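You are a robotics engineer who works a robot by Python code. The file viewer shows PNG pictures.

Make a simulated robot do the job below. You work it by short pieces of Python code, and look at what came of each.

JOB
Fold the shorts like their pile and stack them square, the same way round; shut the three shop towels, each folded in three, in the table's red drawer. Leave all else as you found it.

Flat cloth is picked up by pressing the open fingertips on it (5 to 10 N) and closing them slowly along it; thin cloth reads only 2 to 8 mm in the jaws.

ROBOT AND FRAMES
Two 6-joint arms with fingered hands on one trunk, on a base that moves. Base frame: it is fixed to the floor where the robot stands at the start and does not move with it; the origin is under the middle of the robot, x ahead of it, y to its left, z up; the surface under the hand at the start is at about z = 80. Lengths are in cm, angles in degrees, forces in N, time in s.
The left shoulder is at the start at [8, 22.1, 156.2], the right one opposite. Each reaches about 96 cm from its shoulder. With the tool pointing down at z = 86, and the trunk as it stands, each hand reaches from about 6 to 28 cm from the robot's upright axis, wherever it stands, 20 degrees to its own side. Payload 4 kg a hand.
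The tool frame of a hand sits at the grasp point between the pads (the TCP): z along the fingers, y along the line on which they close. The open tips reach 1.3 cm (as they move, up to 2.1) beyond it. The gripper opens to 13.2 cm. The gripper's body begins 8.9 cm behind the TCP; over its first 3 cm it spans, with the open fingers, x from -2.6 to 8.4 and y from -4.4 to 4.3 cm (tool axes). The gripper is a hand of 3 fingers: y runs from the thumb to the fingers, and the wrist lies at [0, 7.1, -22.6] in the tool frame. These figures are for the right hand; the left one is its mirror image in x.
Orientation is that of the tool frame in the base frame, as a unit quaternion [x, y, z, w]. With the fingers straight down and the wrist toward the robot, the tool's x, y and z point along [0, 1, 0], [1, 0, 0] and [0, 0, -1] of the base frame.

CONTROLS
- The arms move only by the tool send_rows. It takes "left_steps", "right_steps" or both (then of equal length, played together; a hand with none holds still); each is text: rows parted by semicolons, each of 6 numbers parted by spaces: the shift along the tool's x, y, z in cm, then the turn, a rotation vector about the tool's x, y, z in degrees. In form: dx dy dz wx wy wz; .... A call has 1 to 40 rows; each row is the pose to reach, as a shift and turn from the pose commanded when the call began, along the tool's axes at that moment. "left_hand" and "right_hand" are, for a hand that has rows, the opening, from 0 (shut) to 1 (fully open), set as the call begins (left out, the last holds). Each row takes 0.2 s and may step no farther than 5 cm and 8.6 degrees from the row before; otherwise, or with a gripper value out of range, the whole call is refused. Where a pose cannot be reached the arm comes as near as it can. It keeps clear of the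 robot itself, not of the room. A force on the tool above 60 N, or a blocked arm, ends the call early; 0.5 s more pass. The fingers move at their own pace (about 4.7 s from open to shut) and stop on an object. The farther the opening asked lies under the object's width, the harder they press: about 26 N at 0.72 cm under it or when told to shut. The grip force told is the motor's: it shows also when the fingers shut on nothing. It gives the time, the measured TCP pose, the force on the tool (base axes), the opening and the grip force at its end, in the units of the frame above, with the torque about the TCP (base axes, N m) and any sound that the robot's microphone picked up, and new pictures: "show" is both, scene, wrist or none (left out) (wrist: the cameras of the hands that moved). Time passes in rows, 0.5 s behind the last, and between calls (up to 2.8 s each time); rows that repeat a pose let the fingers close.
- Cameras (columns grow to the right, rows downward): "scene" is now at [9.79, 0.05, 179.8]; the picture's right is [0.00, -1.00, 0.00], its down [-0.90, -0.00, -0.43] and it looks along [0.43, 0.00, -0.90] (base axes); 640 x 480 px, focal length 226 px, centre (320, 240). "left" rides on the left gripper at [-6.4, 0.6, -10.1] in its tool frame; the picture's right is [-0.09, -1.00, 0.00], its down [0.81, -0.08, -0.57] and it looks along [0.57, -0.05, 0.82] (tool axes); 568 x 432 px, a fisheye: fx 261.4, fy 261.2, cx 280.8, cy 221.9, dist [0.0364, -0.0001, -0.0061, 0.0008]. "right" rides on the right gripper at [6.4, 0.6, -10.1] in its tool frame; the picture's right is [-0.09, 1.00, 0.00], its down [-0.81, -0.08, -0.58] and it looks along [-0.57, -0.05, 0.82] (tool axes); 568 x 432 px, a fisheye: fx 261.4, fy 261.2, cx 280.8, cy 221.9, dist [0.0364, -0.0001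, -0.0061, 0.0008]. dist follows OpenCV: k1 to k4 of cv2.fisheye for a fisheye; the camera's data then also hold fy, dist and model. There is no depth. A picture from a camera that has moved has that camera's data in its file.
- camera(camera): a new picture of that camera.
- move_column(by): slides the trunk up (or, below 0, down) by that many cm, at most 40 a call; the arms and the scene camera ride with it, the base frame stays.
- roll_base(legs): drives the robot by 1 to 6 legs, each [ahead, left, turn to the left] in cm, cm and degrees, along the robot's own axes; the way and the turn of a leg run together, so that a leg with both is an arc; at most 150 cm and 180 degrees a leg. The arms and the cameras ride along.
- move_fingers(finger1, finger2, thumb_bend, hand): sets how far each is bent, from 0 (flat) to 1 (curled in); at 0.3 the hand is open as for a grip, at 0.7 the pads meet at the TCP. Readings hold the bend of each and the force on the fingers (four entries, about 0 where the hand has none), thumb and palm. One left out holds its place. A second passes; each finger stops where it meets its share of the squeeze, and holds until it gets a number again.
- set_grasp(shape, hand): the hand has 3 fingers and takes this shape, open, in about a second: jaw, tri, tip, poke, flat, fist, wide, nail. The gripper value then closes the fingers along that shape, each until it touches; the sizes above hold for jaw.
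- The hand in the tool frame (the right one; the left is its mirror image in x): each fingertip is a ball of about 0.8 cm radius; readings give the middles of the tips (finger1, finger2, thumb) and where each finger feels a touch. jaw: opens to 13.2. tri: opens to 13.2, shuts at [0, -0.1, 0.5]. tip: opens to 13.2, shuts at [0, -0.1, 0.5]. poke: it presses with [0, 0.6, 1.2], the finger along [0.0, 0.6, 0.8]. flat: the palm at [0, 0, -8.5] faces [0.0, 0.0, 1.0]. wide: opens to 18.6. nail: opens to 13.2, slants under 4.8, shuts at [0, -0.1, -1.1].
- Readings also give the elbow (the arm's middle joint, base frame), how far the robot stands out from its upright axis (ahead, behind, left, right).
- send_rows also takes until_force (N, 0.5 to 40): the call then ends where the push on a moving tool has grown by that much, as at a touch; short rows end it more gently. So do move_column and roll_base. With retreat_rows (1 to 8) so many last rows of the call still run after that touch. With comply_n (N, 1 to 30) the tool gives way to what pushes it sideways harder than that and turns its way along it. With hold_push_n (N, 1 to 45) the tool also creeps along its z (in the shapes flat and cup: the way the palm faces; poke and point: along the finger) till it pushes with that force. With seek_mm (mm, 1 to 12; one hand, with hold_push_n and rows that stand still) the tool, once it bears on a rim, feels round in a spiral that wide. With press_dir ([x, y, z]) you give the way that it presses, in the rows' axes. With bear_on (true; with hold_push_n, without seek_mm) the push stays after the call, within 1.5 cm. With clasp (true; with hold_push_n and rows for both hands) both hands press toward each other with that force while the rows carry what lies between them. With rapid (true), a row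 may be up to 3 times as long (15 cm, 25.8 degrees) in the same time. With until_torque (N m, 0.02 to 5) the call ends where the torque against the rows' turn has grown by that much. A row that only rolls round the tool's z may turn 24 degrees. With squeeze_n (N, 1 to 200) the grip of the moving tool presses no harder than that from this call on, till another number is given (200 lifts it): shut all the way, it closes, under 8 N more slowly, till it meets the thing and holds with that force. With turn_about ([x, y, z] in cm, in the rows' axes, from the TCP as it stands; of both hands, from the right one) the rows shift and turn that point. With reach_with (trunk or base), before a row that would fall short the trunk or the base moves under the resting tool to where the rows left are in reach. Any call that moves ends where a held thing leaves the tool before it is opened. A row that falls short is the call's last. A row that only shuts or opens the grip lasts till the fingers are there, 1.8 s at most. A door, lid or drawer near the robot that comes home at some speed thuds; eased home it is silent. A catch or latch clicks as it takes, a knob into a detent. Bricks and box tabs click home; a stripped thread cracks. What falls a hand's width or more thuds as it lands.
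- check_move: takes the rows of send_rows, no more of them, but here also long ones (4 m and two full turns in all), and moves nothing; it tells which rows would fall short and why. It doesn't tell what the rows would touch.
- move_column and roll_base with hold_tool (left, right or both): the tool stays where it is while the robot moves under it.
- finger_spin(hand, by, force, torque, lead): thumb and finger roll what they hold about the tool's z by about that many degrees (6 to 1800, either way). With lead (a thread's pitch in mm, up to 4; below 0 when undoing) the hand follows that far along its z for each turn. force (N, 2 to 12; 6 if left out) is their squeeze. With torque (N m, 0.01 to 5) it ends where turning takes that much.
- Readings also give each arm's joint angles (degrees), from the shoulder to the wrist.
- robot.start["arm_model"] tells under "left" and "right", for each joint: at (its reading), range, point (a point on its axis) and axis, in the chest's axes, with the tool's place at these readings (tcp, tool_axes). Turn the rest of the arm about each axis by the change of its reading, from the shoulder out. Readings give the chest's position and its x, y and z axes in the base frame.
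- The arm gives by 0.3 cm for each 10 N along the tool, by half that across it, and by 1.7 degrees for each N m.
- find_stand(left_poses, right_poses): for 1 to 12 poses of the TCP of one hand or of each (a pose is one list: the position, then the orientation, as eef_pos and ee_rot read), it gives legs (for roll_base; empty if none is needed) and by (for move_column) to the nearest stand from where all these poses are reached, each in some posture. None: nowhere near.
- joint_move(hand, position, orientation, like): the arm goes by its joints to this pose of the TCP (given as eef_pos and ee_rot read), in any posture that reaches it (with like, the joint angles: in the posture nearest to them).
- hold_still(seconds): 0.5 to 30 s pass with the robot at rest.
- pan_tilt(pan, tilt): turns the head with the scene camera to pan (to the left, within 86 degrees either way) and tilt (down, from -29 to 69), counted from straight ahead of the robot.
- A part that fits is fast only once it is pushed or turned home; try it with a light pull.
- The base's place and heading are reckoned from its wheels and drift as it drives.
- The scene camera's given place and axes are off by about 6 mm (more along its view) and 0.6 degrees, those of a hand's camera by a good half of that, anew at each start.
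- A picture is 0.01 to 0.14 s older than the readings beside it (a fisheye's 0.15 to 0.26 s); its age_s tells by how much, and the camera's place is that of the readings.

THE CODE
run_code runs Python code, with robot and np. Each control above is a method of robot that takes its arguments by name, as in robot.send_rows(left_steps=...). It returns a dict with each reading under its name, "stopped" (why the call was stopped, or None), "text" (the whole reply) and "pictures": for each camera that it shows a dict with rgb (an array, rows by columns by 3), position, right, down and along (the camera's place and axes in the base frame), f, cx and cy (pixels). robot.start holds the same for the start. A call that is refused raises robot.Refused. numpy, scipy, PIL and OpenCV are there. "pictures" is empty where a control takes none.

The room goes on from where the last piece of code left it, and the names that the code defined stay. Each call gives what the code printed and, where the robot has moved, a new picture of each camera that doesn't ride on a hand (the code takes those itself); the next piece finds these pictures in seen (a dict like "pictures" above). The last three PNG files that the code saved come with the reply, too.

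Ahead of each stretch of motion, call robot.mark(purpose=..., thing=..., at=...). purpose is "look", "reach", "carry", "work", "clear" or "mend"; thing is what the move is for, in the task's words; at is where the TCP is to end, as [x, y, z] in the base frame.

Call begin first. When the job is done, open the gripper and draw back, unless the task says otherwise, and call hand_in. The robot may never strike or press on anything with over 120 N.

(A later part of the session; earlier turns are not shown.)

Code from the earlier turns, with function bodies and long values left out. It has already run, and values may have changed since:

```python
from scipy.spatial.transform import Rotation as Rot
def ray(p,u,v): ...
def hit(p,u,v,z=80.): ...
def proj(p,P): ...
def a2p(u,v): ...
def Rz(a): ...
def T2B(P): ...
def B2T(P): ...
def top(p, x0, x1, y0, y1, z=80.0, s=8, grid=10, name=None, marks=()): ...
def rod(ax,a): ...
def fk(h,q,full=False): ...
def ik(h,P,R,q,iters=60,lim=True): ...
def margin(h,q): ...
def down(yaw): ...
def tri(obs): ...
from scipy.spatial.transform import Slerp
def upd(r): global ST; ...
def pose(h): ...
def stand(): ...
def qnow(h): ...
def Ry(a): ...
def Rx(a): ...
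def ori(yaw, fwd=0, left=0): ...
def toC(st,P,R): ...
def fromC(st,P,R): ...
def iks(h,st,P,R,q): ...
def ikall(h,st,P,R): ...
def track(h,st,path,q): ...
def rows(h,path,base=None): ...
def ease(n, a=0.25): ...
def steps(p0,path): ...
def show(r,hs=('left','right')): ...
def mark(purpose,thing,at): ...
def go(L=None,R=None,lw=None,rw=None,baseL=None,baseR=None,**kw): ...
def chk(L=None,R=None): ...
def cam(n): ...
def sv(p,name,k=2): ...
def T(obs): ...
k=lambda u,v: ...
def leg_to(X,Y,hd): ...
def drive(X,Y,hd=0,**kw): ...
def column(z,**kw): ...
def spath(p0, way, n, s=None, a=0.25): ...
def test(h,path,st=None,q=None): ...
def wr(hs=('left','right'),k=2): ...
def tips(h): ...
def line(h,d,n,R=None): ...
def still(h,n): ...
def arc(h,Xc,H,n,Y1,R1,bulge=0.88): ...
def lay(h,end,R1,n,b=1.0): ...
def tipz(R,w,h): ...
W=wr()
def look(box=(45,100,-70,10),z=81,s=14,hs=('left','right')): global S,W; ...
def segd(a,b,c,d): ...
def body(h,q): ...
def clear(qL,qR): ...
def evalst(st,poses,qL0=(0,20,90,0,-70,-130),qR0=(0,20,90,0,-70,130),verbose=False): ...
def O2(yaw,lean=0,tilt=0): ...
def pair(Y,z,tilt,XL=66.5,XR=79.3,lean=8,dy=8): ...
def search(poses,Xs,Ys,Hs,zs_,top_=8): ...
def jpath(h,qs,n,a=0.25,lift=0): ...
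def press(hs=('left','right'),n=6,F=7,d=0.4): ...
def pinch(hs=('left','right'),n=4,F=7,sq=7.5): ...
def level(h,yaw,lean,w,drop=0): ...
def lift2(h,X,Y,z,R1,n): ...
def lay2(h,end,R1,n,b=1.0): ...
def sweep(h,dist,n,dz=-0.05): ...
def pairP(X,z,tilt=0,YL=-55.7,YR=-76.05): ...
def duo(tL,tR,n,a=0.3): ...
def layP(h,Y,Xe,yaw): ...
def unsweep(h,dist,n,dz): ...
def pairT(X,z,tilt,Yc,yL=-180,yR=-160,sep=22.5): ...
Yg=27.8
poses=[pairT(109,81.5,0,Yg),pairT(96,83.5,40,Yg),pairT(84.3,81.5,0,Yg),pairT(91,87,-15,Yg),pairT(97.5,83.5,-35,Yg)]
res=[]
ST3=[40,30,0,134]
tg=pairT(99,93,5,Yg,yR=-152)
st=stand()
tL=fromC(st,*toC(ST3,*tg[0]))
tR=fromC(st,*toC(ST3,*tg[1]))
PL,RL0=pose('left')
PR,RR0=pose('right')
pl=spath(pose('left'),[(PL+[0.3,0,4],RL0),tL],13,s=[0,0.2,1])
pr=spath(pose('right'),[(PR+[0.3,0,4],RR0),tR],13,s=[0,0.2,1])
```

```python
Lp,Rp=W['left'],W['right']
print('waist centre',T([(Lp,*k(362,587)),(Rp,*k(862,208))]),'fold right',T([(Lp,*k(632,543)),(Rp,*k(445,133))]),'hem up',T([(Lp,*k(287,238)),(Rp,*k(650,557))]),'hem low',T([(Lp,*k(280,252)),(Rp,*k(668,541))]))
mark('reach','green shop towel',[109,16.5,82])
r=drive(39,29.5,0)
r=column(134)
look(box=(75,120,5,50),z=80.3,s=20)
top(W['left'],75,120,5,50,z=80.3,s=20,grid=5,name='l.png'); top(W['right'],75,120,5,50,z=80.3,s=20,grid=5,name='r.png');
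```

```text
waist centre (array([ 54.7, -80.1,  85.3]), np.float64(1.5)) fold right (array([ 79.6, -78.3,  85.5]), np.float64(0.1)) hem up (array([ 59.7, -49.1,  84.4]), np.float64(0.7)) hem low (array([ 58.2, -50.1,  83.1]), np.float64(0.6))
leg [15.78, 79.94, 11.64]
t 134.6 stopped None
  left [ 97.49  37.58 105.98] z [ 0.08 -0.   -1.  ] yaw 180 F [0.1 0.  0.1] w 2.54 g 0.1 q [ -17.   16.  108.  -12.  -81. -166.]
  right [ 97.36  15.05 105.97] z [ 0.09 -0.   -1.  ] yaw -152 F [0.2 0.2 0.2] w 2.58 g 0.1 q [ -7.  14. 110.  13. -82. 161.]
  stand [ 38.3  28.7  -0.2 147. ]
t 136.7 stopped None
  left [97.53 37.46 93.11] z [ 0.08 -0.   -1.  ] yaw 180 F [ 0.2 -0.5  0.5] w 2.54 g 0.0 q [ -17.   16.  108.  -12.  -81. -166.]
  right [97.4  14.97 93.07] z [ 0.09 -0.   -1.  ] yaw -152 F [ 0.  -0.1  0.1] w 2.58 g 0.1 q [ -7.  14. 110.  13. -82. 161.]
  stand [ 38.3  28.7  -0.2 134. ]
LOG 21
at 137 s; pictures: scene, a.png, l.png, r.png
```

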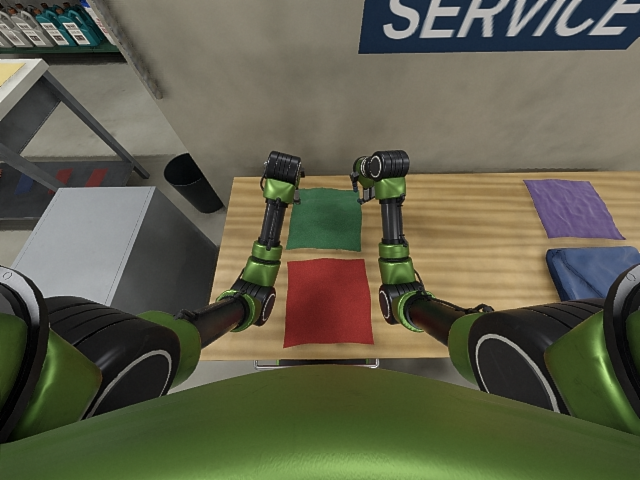

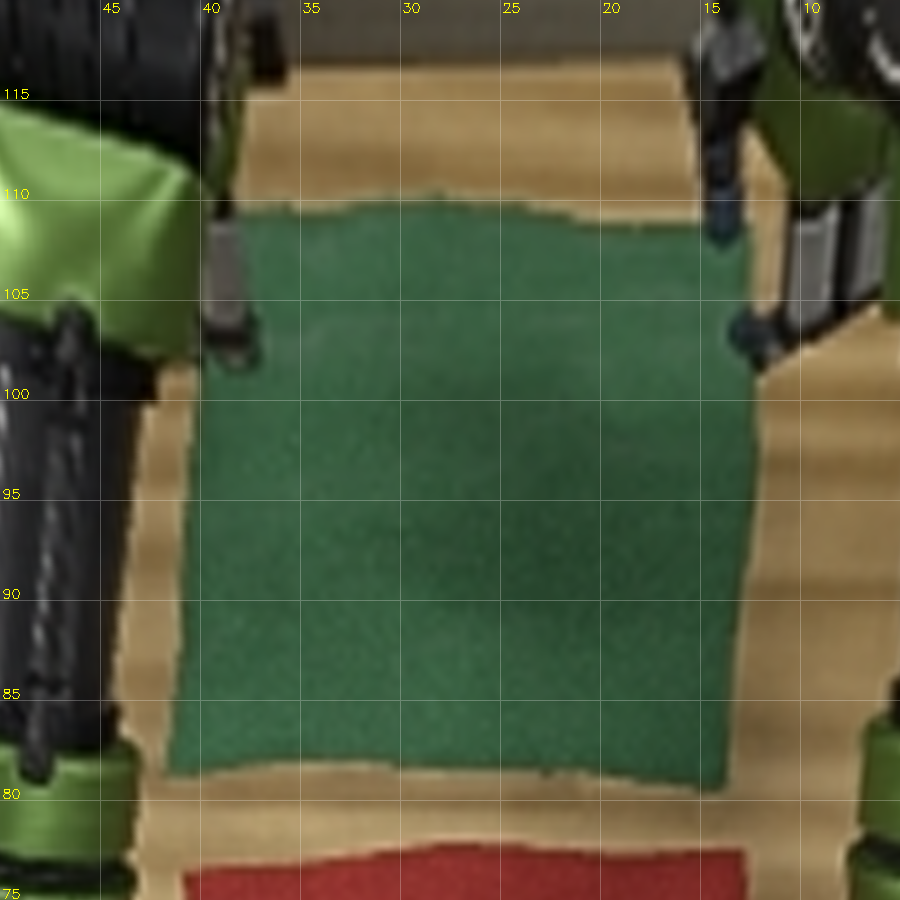

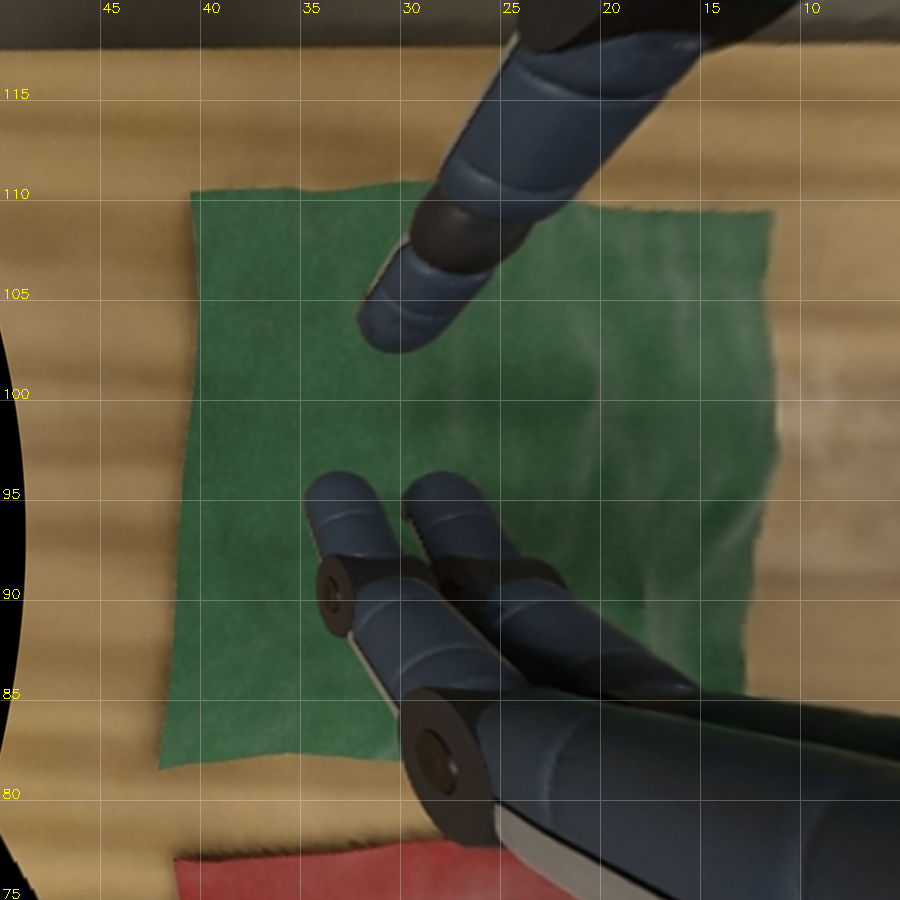

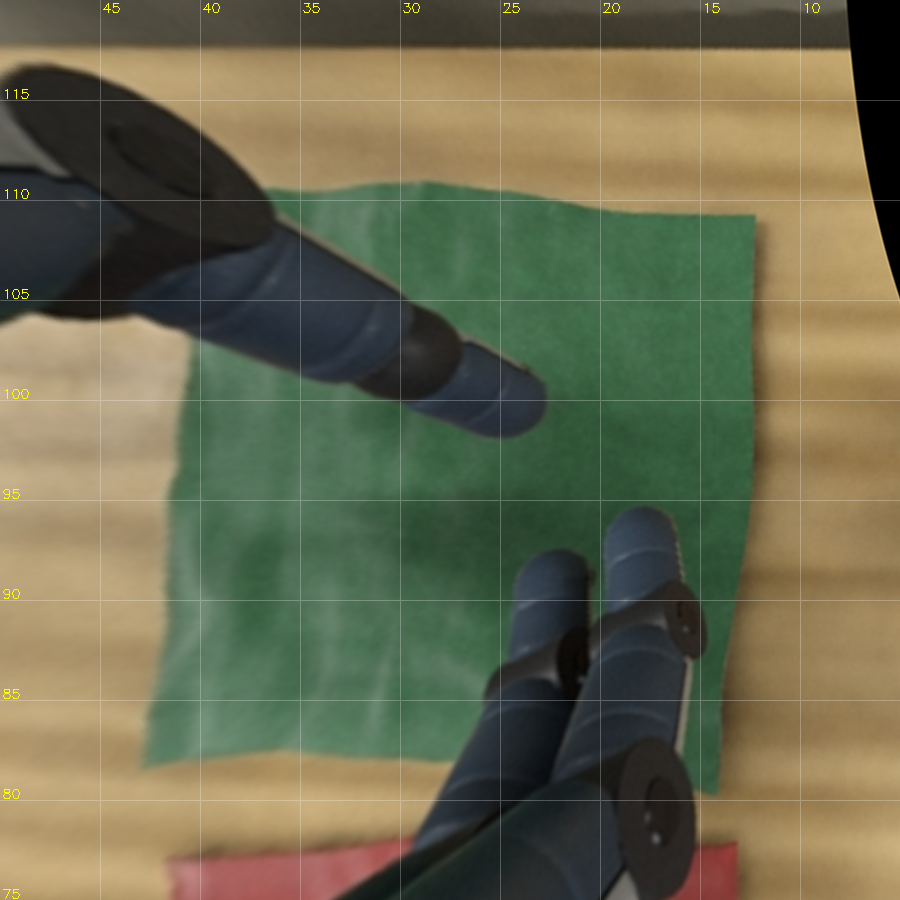

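```python
YAW={'left':-180,'right':-153}
def tip_target(h,pt,w,R,which):
    t=tipz(R,w,h); off=t[2] if which=='thumb' else (t[0]+t[1])/2
    return np.array([pt[0]-off[0],pt[1]-off[1],0.])
RV={h:ori(YAW[h]) for h in YAW}
gL=tip_target('left',[110.25,38.0],2.55,RV['left'],'thumb')+[0,0,82.2]
gR=tip_target('right',[109.2,16.4],2.55,RV['right'],'thumb')+[0,0,82.2]
print(gL,gR)
pl=spath(pose('left'),[(gL+[-1,0,3],RV['left']),(gL,RV['left'])],9); pr=spath(pose('right'),[(gR+[-1,0,3],RV['right']),(gR,RV['right'])],9)
test('left',pl); test('right',pr)
mark('reach','green shop towel',gR)
r=go(pl,pr)
r=press(n=6,F=6.5,d=0.45); print(tips('left'),tips('right'))
look(box=(75,120,5,50),z=80.3,s=20)
```

```text
[108.125  38.     82.2  ] [107.30661114  15.43527019  82.2       ]
left err 0.01 margin 6 |j5|min 60 dq 6 end [ -13.   30.   68.  -10.  -60. -165.] steps [2.4 0.8]
right err 0.01 margin 11 |j5|min 62 dq 6 end [ -6.  28.  72.  15. -62. 156.] steps [2.3 1. ]
t 138.9 stopped None
  left [108.07  38.06  82.12] z [ 0. -0. -1.] yaw -180 F [0.4 0.3 0.8] w 2.54 g 0.2 q [ -13.   29.   70.  -10.  -60. -165.]
  right [107.25  15.43  82.1 ] z [-0. -0. -1.] yaw -153 F [-0.5 -0.2 -0.2] w 2.58 g 0.1 q [ -6.  28.  72.  15. -63. 157.]
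  stand [ 38.4  28.7  -0.2 134.1]
t 140.7 stopped None
  left [108.11  38.03  81.5 ] z [ 0. -0. -1.] yaw -180 F [-0.8  0.7  6.8] w 2.54 g 0.1 q [ -13.   30.   68.  -10.  -58. -165.]
  right [107.26  15.44  81.46] z [-0. -0. -1.] yaw -153 F [-0.6 -0.7  8.1] w 2.59 g 0.0 q [ -6.  28.  71.  15. -62. 156.]
  stand [ 38.2  28.7  -0.2 134.1]
[[106.    39.23  81.01]
 [105.99  36.79  80.93]
 [110.31  38.09  81.13]] [[106.    13.34  80.99]
 [104.8   15.57  80.97]
 [109.26  16.43  81.04]]
LOG 22
at 141 s; pictures: scene, l.png, r.png, a.png
```

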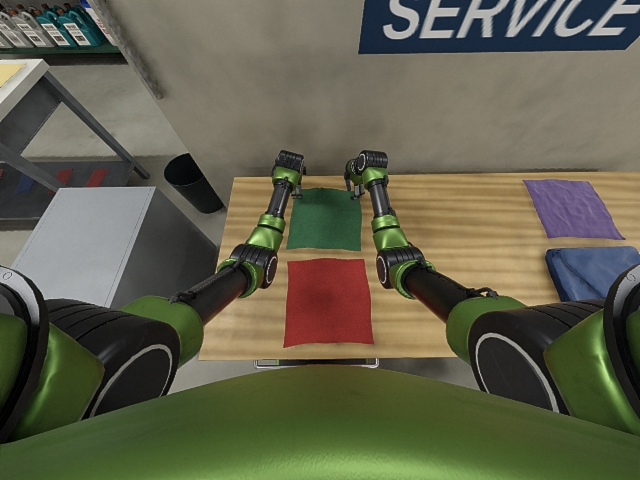

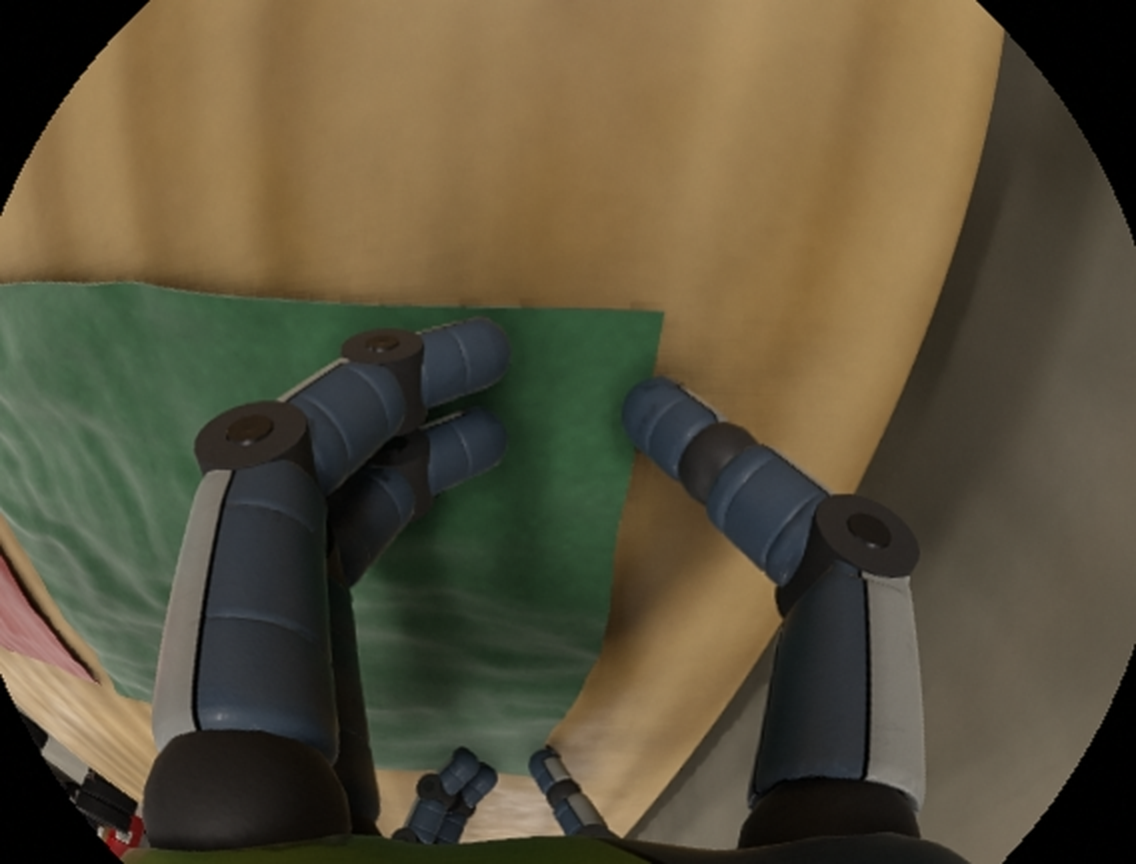

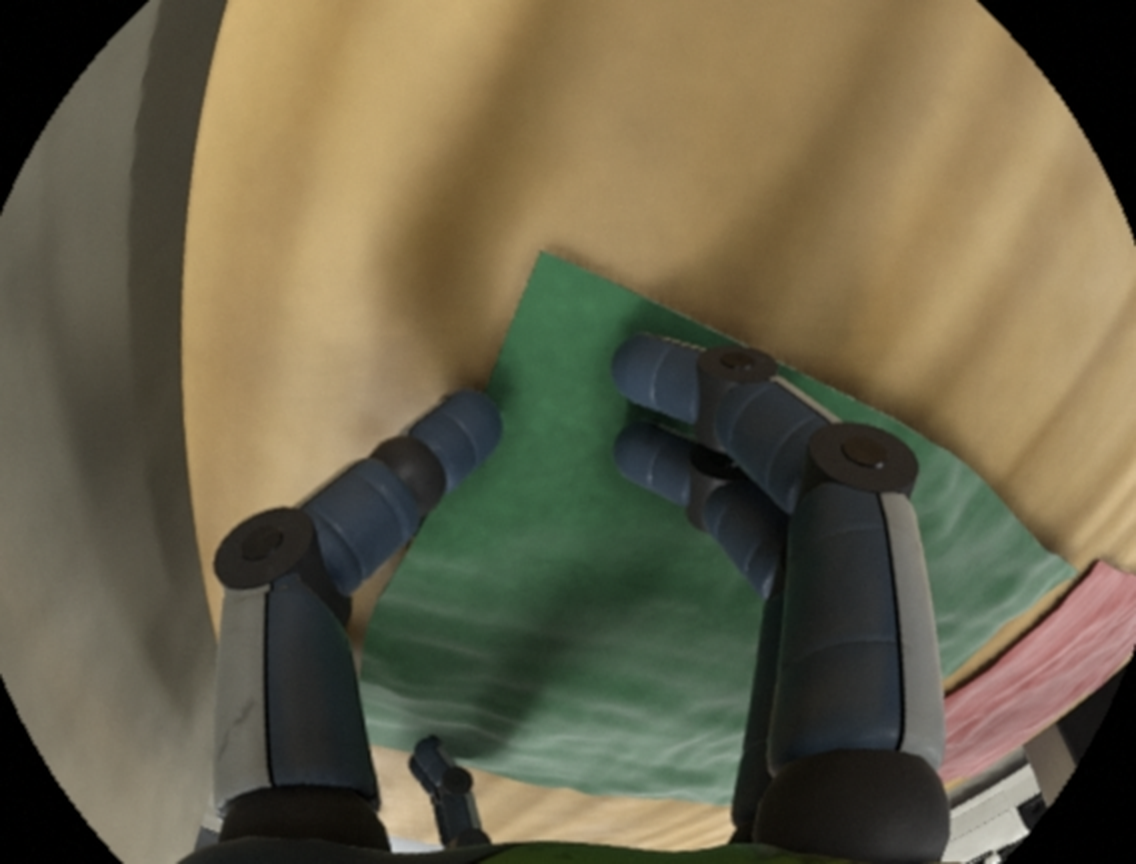

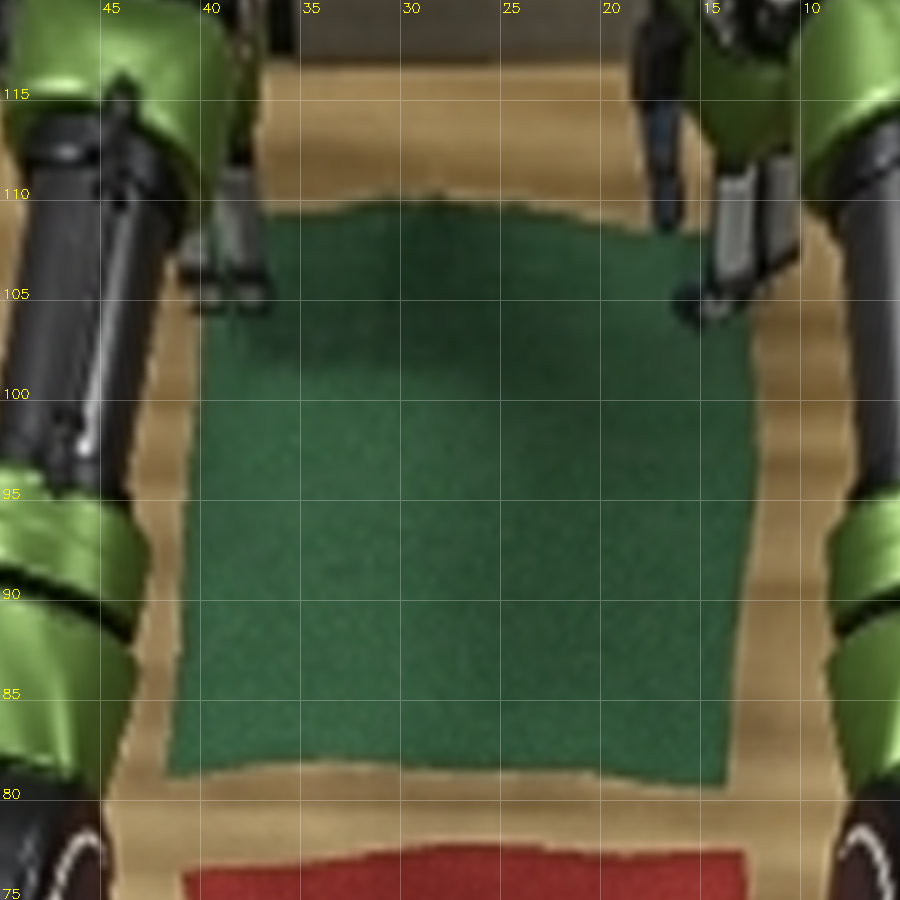

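```python
def sweepv(h,d,n,dtilt=0,dz=-0.03,extra=3):
    P,R=pose(h); R1=Ry(-dtilt)@R
    return [(P+np.array(d,float)*min(1,i/n)+[0,0,dz],R1) for i in range(1,n+extra+1)]
mark('work','green shop towel',[96,16,83.4])
r=go(sweepv('left',[-1.2,0,0],6,-1.5),sweepv('right',[-1.1,0.2,0],6,-1.2),0,0,hold_push_n=6.5,squeeze_n=14)
print(tips('left'),tips('right'))
look(box=(75,120,5,50),z=80.3,s=20)
```

```text
t 142.8 stopped None
  left [106.95  37.98  81.54] z [-0.02 -0.   -1.  ] yaw -180 F [-0.3 -1.3  4.3] w 0.0 g 14.0 q [ -13.   29.   70.   -9.  -61. -165.]
  right [106.2   15.66  81.46] z [-0.02 -0.   -1.  ] yaw -153 F [0.2 0.8 5.1] w 0.0 g 14.1 q [ -6.  27.  73.  15. -63. 157.]
  stand [ 38.2  28.7  -0.2 134.1]
[[106.65  39.2   81.1 ]
 [106.52  36.87  81.09]
 [107.67  37.96  81.14]] [[106.41  14.44  81.05]
 [105.24  16.55  80.92]
 [107.07  16.09  81.  ]]
LOG 23
at 143 s; pictures: scene, l.png, r.png, a.png
```

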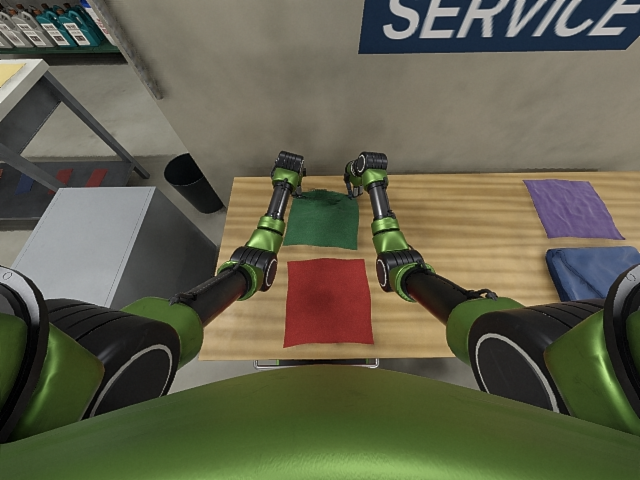

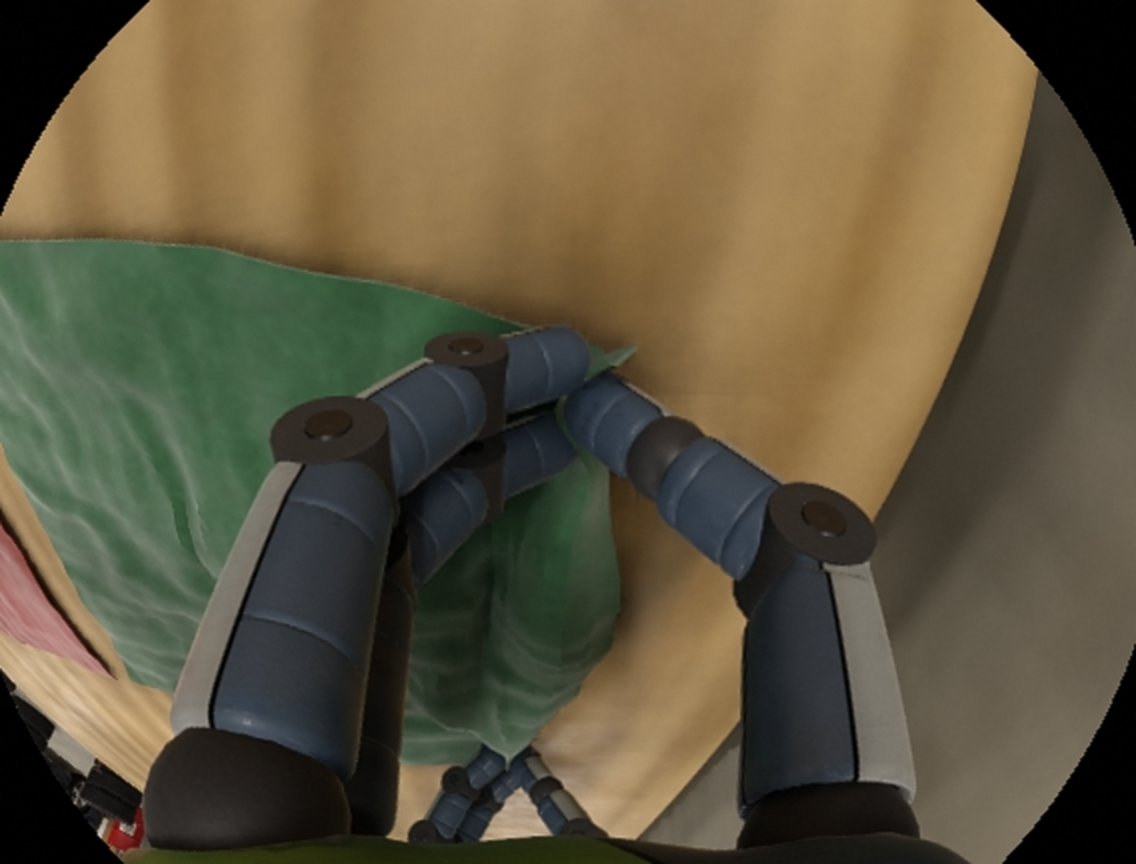

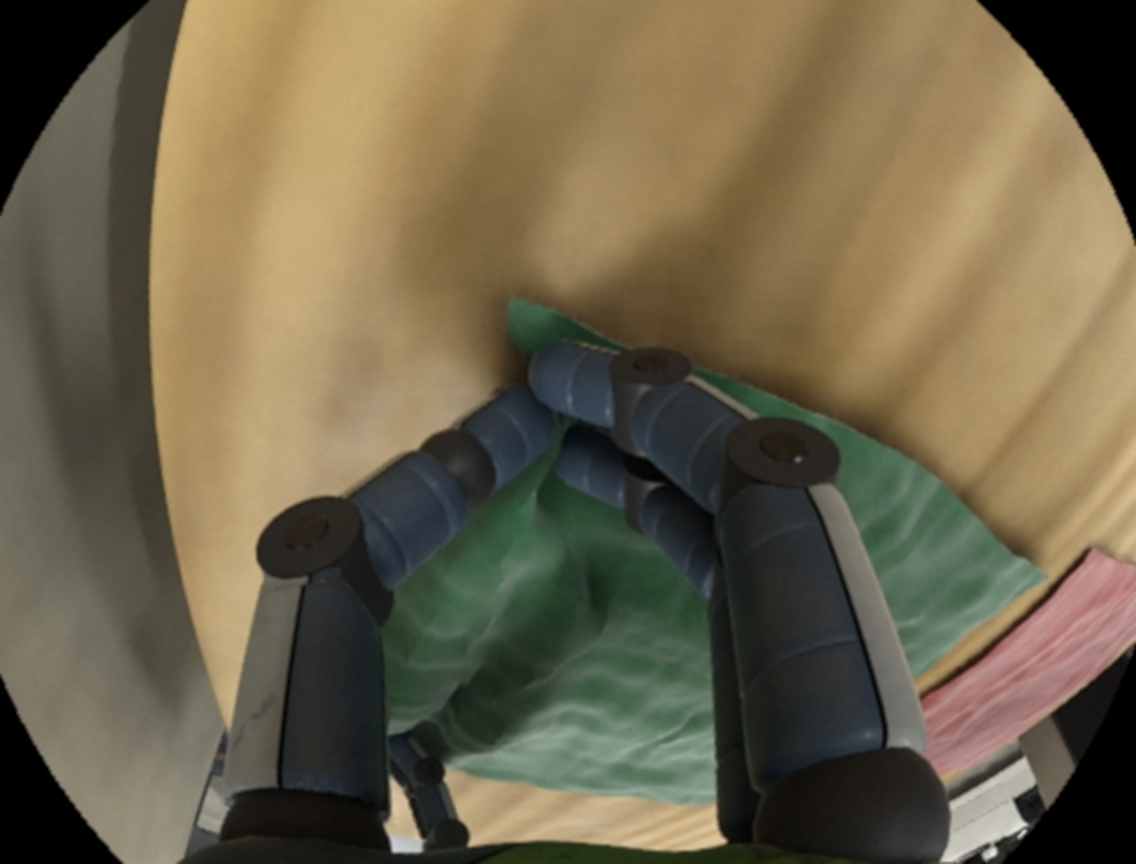

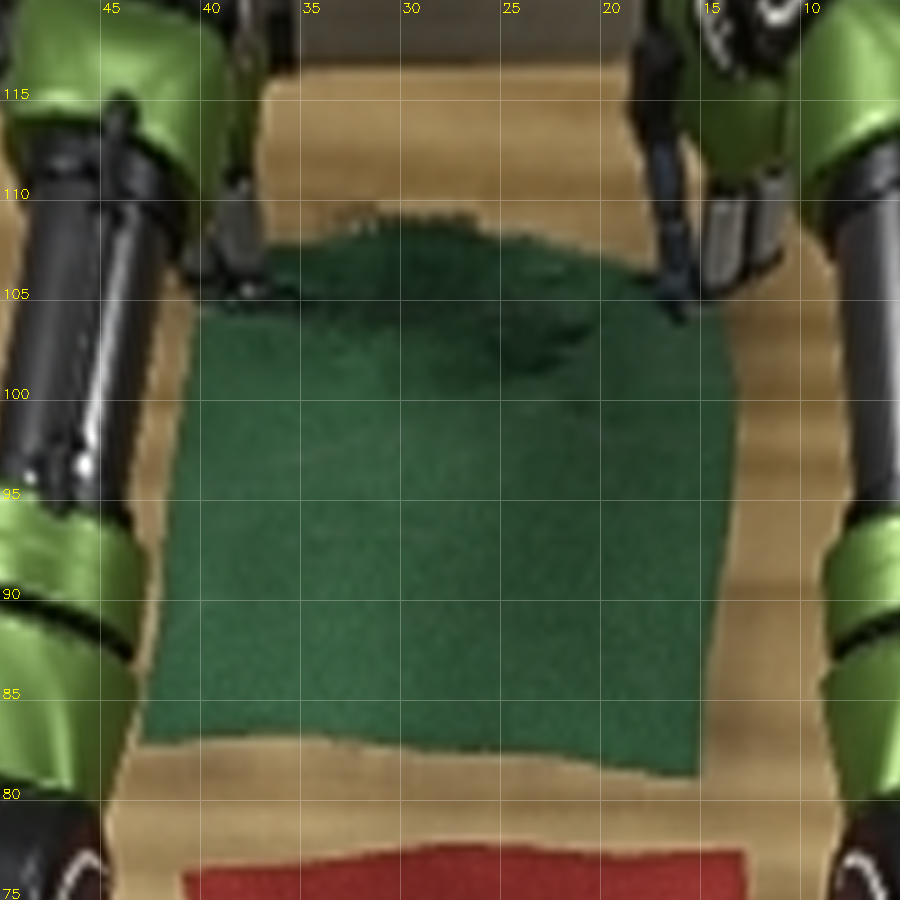

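```python
def part(h,d,tilt,n):
    P,R=pose(h); d=np.array(d,float); R1=ori(YAW[h],tilt); Rm=Slerp([0,1],Rot.from_matrix([R,R1]))
    return spath((P,R),[(P+d*[0.25,0.3,0.55],Rm(0.4).as_matrix()),(P+d,R1)],n,s=[0,0.45,1])
r=go(part('left',[-3.6,0.2,4.0],14,7),part('right',[-4.2,0.4,4.3],14,7),0,0,squeeze_n=20)
look(box=(75,120,5,50),z=80.3,s=20)
```

```text
t 145.4 stopped None
  left [103.3   38.2   85.27] z [ 0.24  0.   -0.97] yaw -180 F [ 0.5 -1.5 -0.7] w 0.0 g 20.1 q [ -16.   14.   94.  -16.  -56. -162.]
  right [101.96  16.    85.41] z [ 0.24  0.   -0.97] yaw -152 F [0.9 1.4 0.5] w 0.0 g 20.1 q [ -8.  12.  98.  13. -58. 157.]
  stand [ 38.3  28.7  -0.2 134.1]
LOG 24
at 145 s; pictures: scene, l.png, r.png, a.png
```

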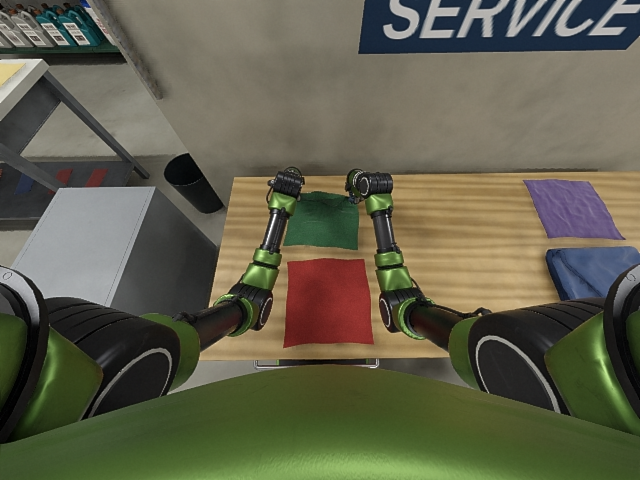

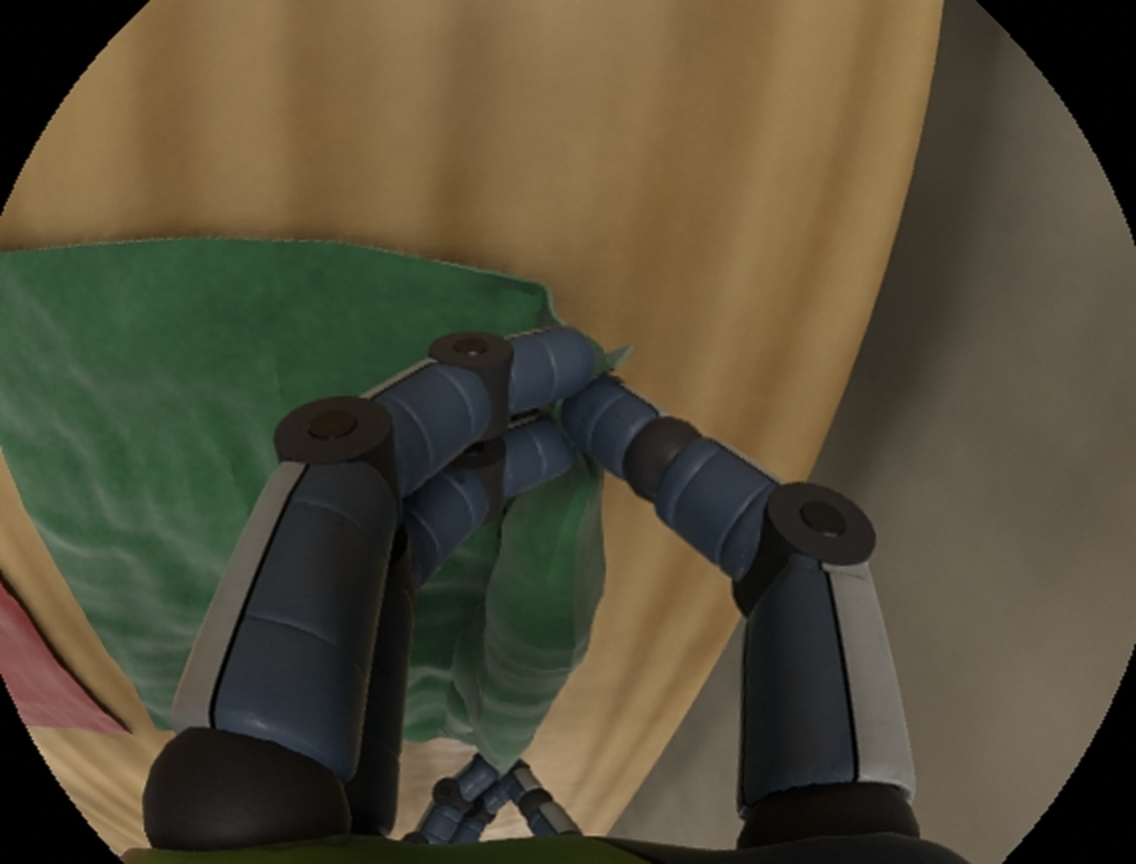

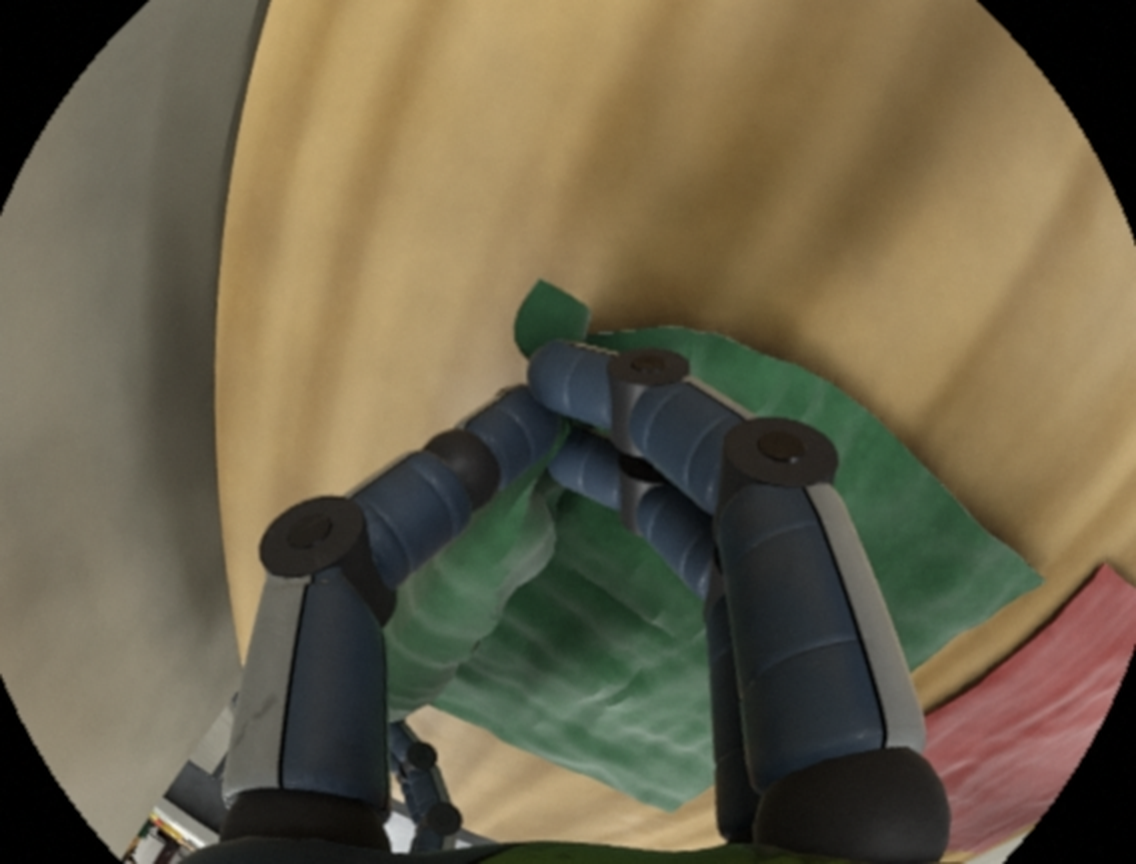

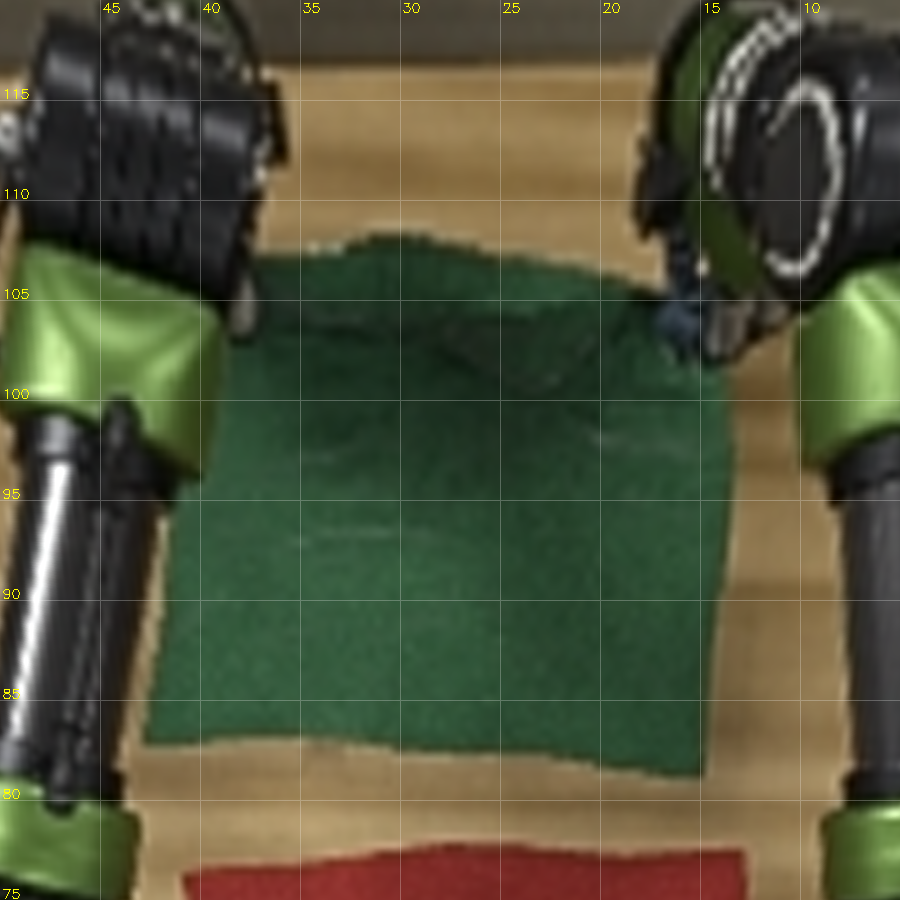

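```python
def part2(h,end,tilt,n,b=0.8):
    return lay2(h,end,ori(YAW[h],tilt),n,b)
pl=part2('left',[98.3,38.6,83.4],42,8); pr=part2('right',[95.6,16.6,83.5],42,8)
test('left',pl); test('right',pr)
r=go(pl,pr)
look(box=(75,120,5,50),z=80.8,s=20)
```

```text
left err 0.01 margin 11 |j5|min 24 dq 11 end [ -21.   -6.  101.  -59.  -24. -121.] steps [1.  4.7]
right err 0.01 margin 15 |j5|min 17 dq 8 end [-13. -12. 107.  15. -17. 147.] steps [1.2 4.7]
t 147.4 stopped None
  left [98.21 38.59 83.41] z [ 0.67 -0.01 -0.75] yaw 179 F [ 0.5 -1.7 -2.5] w 0.0 g 19.8 q [ -20.   -6.  101.  -57.  -24. -122.]
  right [95.57 16.57 83.52] z [ 0.67  0.   -0.74] yaw -146 F [-0.3  1.1  2.3] w 0.0 g 19.9 q [-13. -12. 107.  16. -17. 146.]
  stand [ 38.1  28.7  -0.2 134.1]
LOG 25
at 147 s; pictures: scene, l.png, r.png, a.png
```

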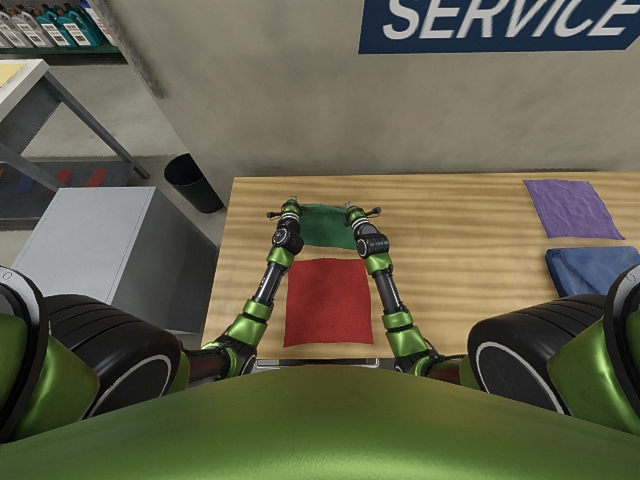

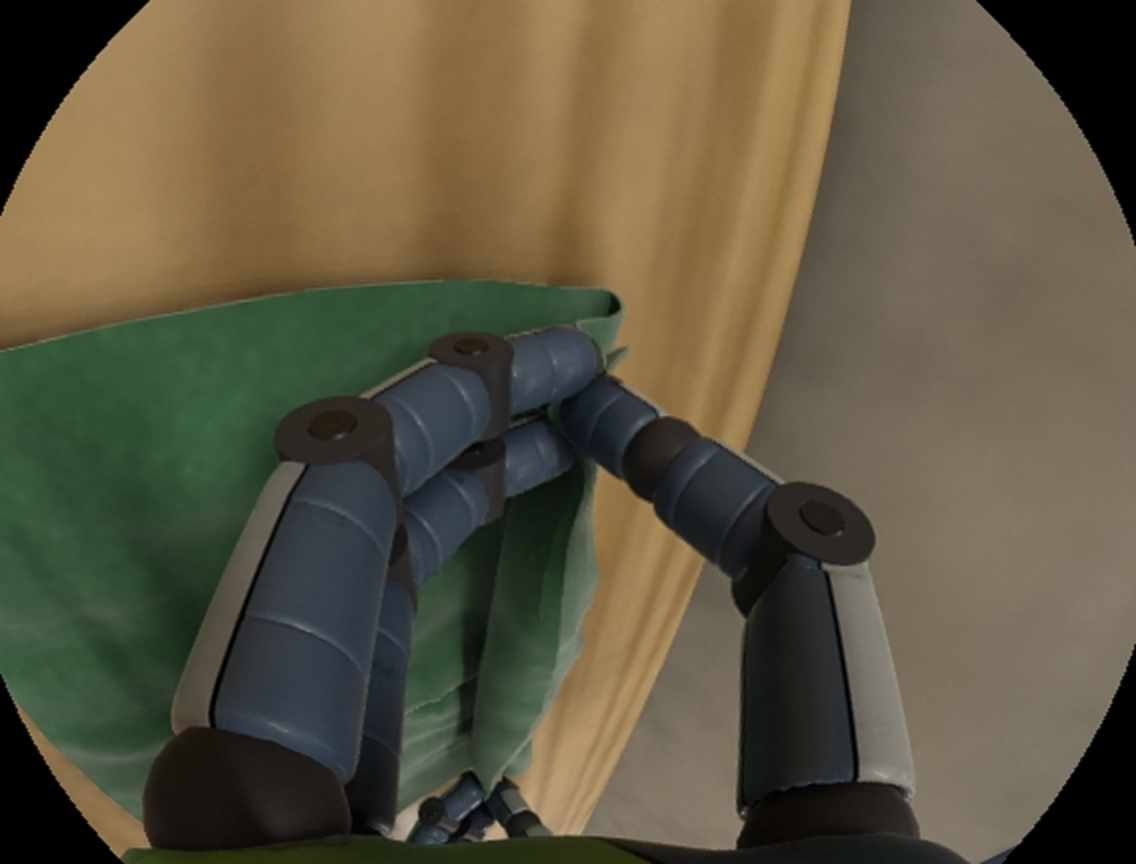

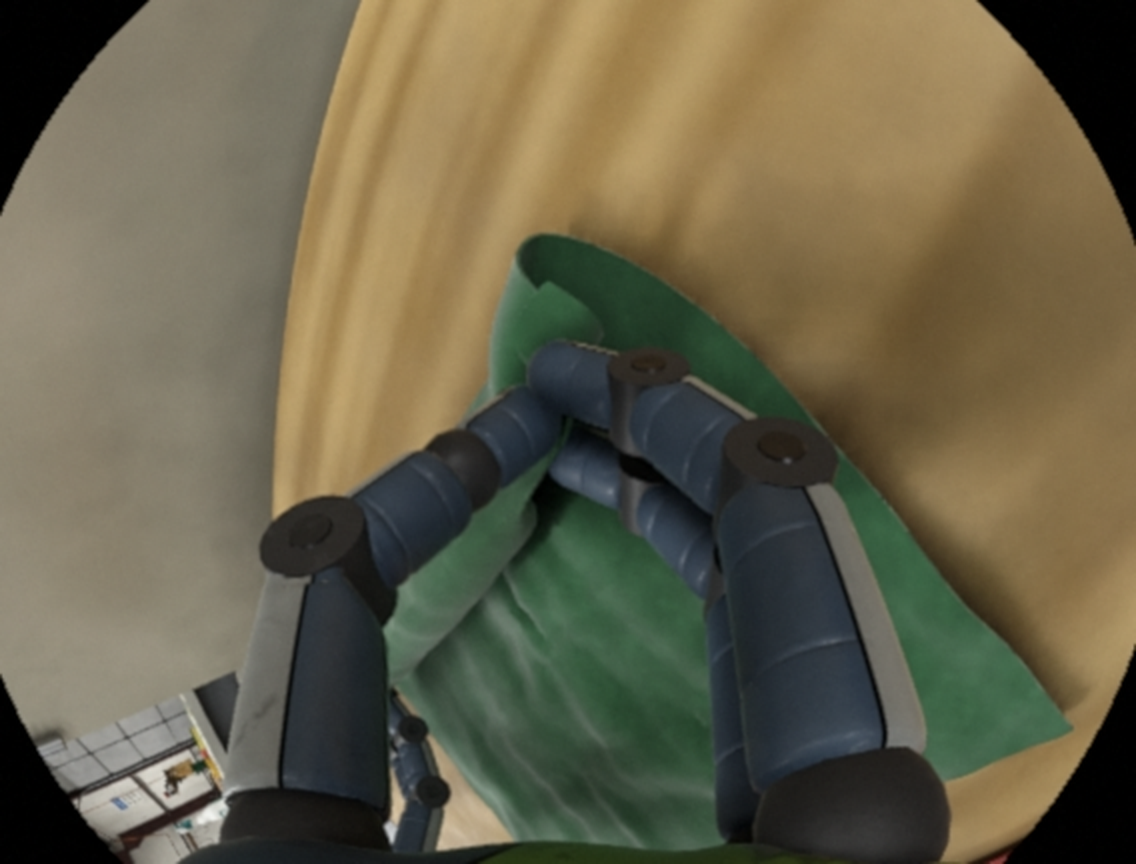

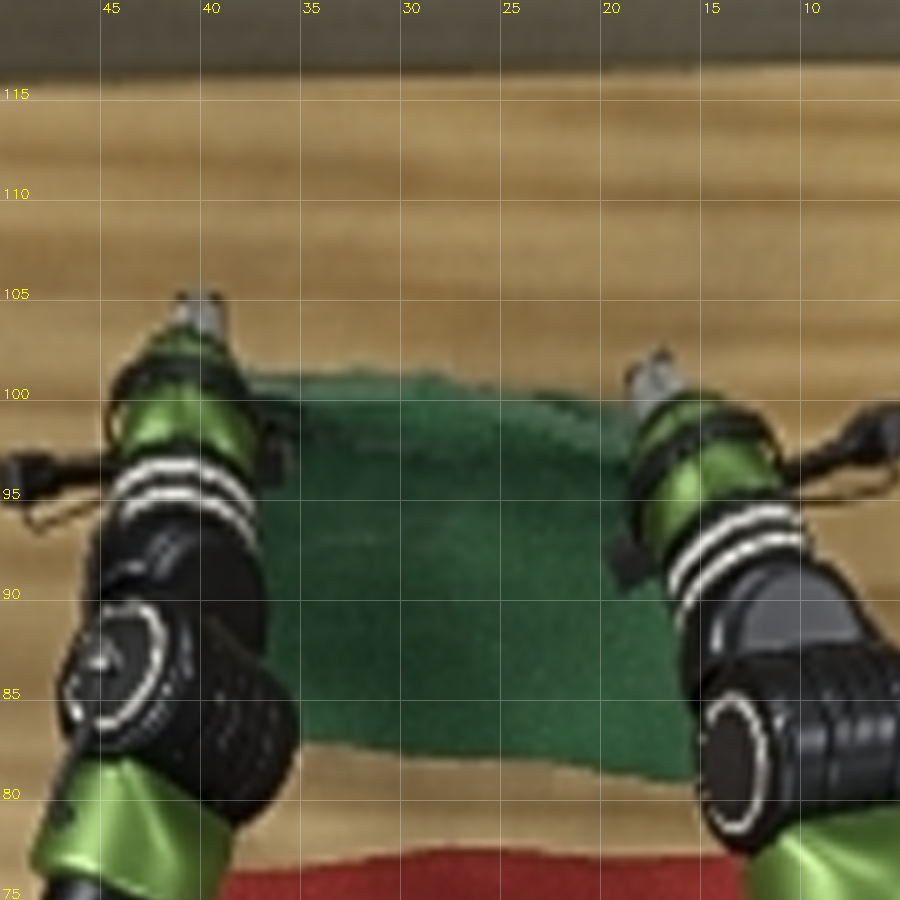

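```python
Lp,Rp=W['left'],W['right']
print([B2T(hit(Lp,*k(622,305),z)).round(1) for z in (80.8,81.3)],[B2T(hit(Rp,*k(517,262),z)).round(1) for z in (80.8,81.3)],B2T(hit(Rp,*k(1072,729),80.4)).round(1))
def away(h,d,tilt,n):
    P,R=pose(h); R1=ori(YAW[h],tilt); d=np.array(d,float); Rm=Slerp([0,1],Rot.from_matrix([R,R1]))
    return spath((P,R),[(P+d*[0.2,0.2,0.05],R),(P+d*[0.6,0.6,0.2],Rm(0.4).as_matrix()),(P+d,R1)],n,s=[0,0.25,0.6,1],a=0.2)
mark('clear','green shop towel',[88,16.5,86])
pl=away('left',[-8,0.5,2.2],18,11); pr=away('right',[-8,0.5,2.2],18,11)
r=go(pl,pr,2.6,2.6)
look(box=(75,120,5,50),z=80.8,s=20)
```

```text
[array([102.9,  39.7,  80.8]), array([102.2,  40. ,  81.3])] [array([100.8,  15.1,  80.8]), array([100.4,  14.9,  81.3])] [80.4 15.5 80.4]
t 150.2 stopped None
  left [90.27 39.1  85.55] z [ 0.31 -0.   -0.95] yaw -180 F [ 1.  -0.7 -1. ] w 2.74 g 0.1 q [ -21.   -7.  118.  -22.  -56. -156.]
  right [87.58 17.1  85.7 ] z [ 0.31  0.   -0.95] yaw -152 F [-0.1 -0.1  0.7] w 2.66 g 0.0 q [-14. -12. 122.   6. -55. 163.]
  stand [ 38.1  28.7  -0.2 134.1]
LOG 26
at 150 s; pictures: scene, l.png, r.png, a.png
```

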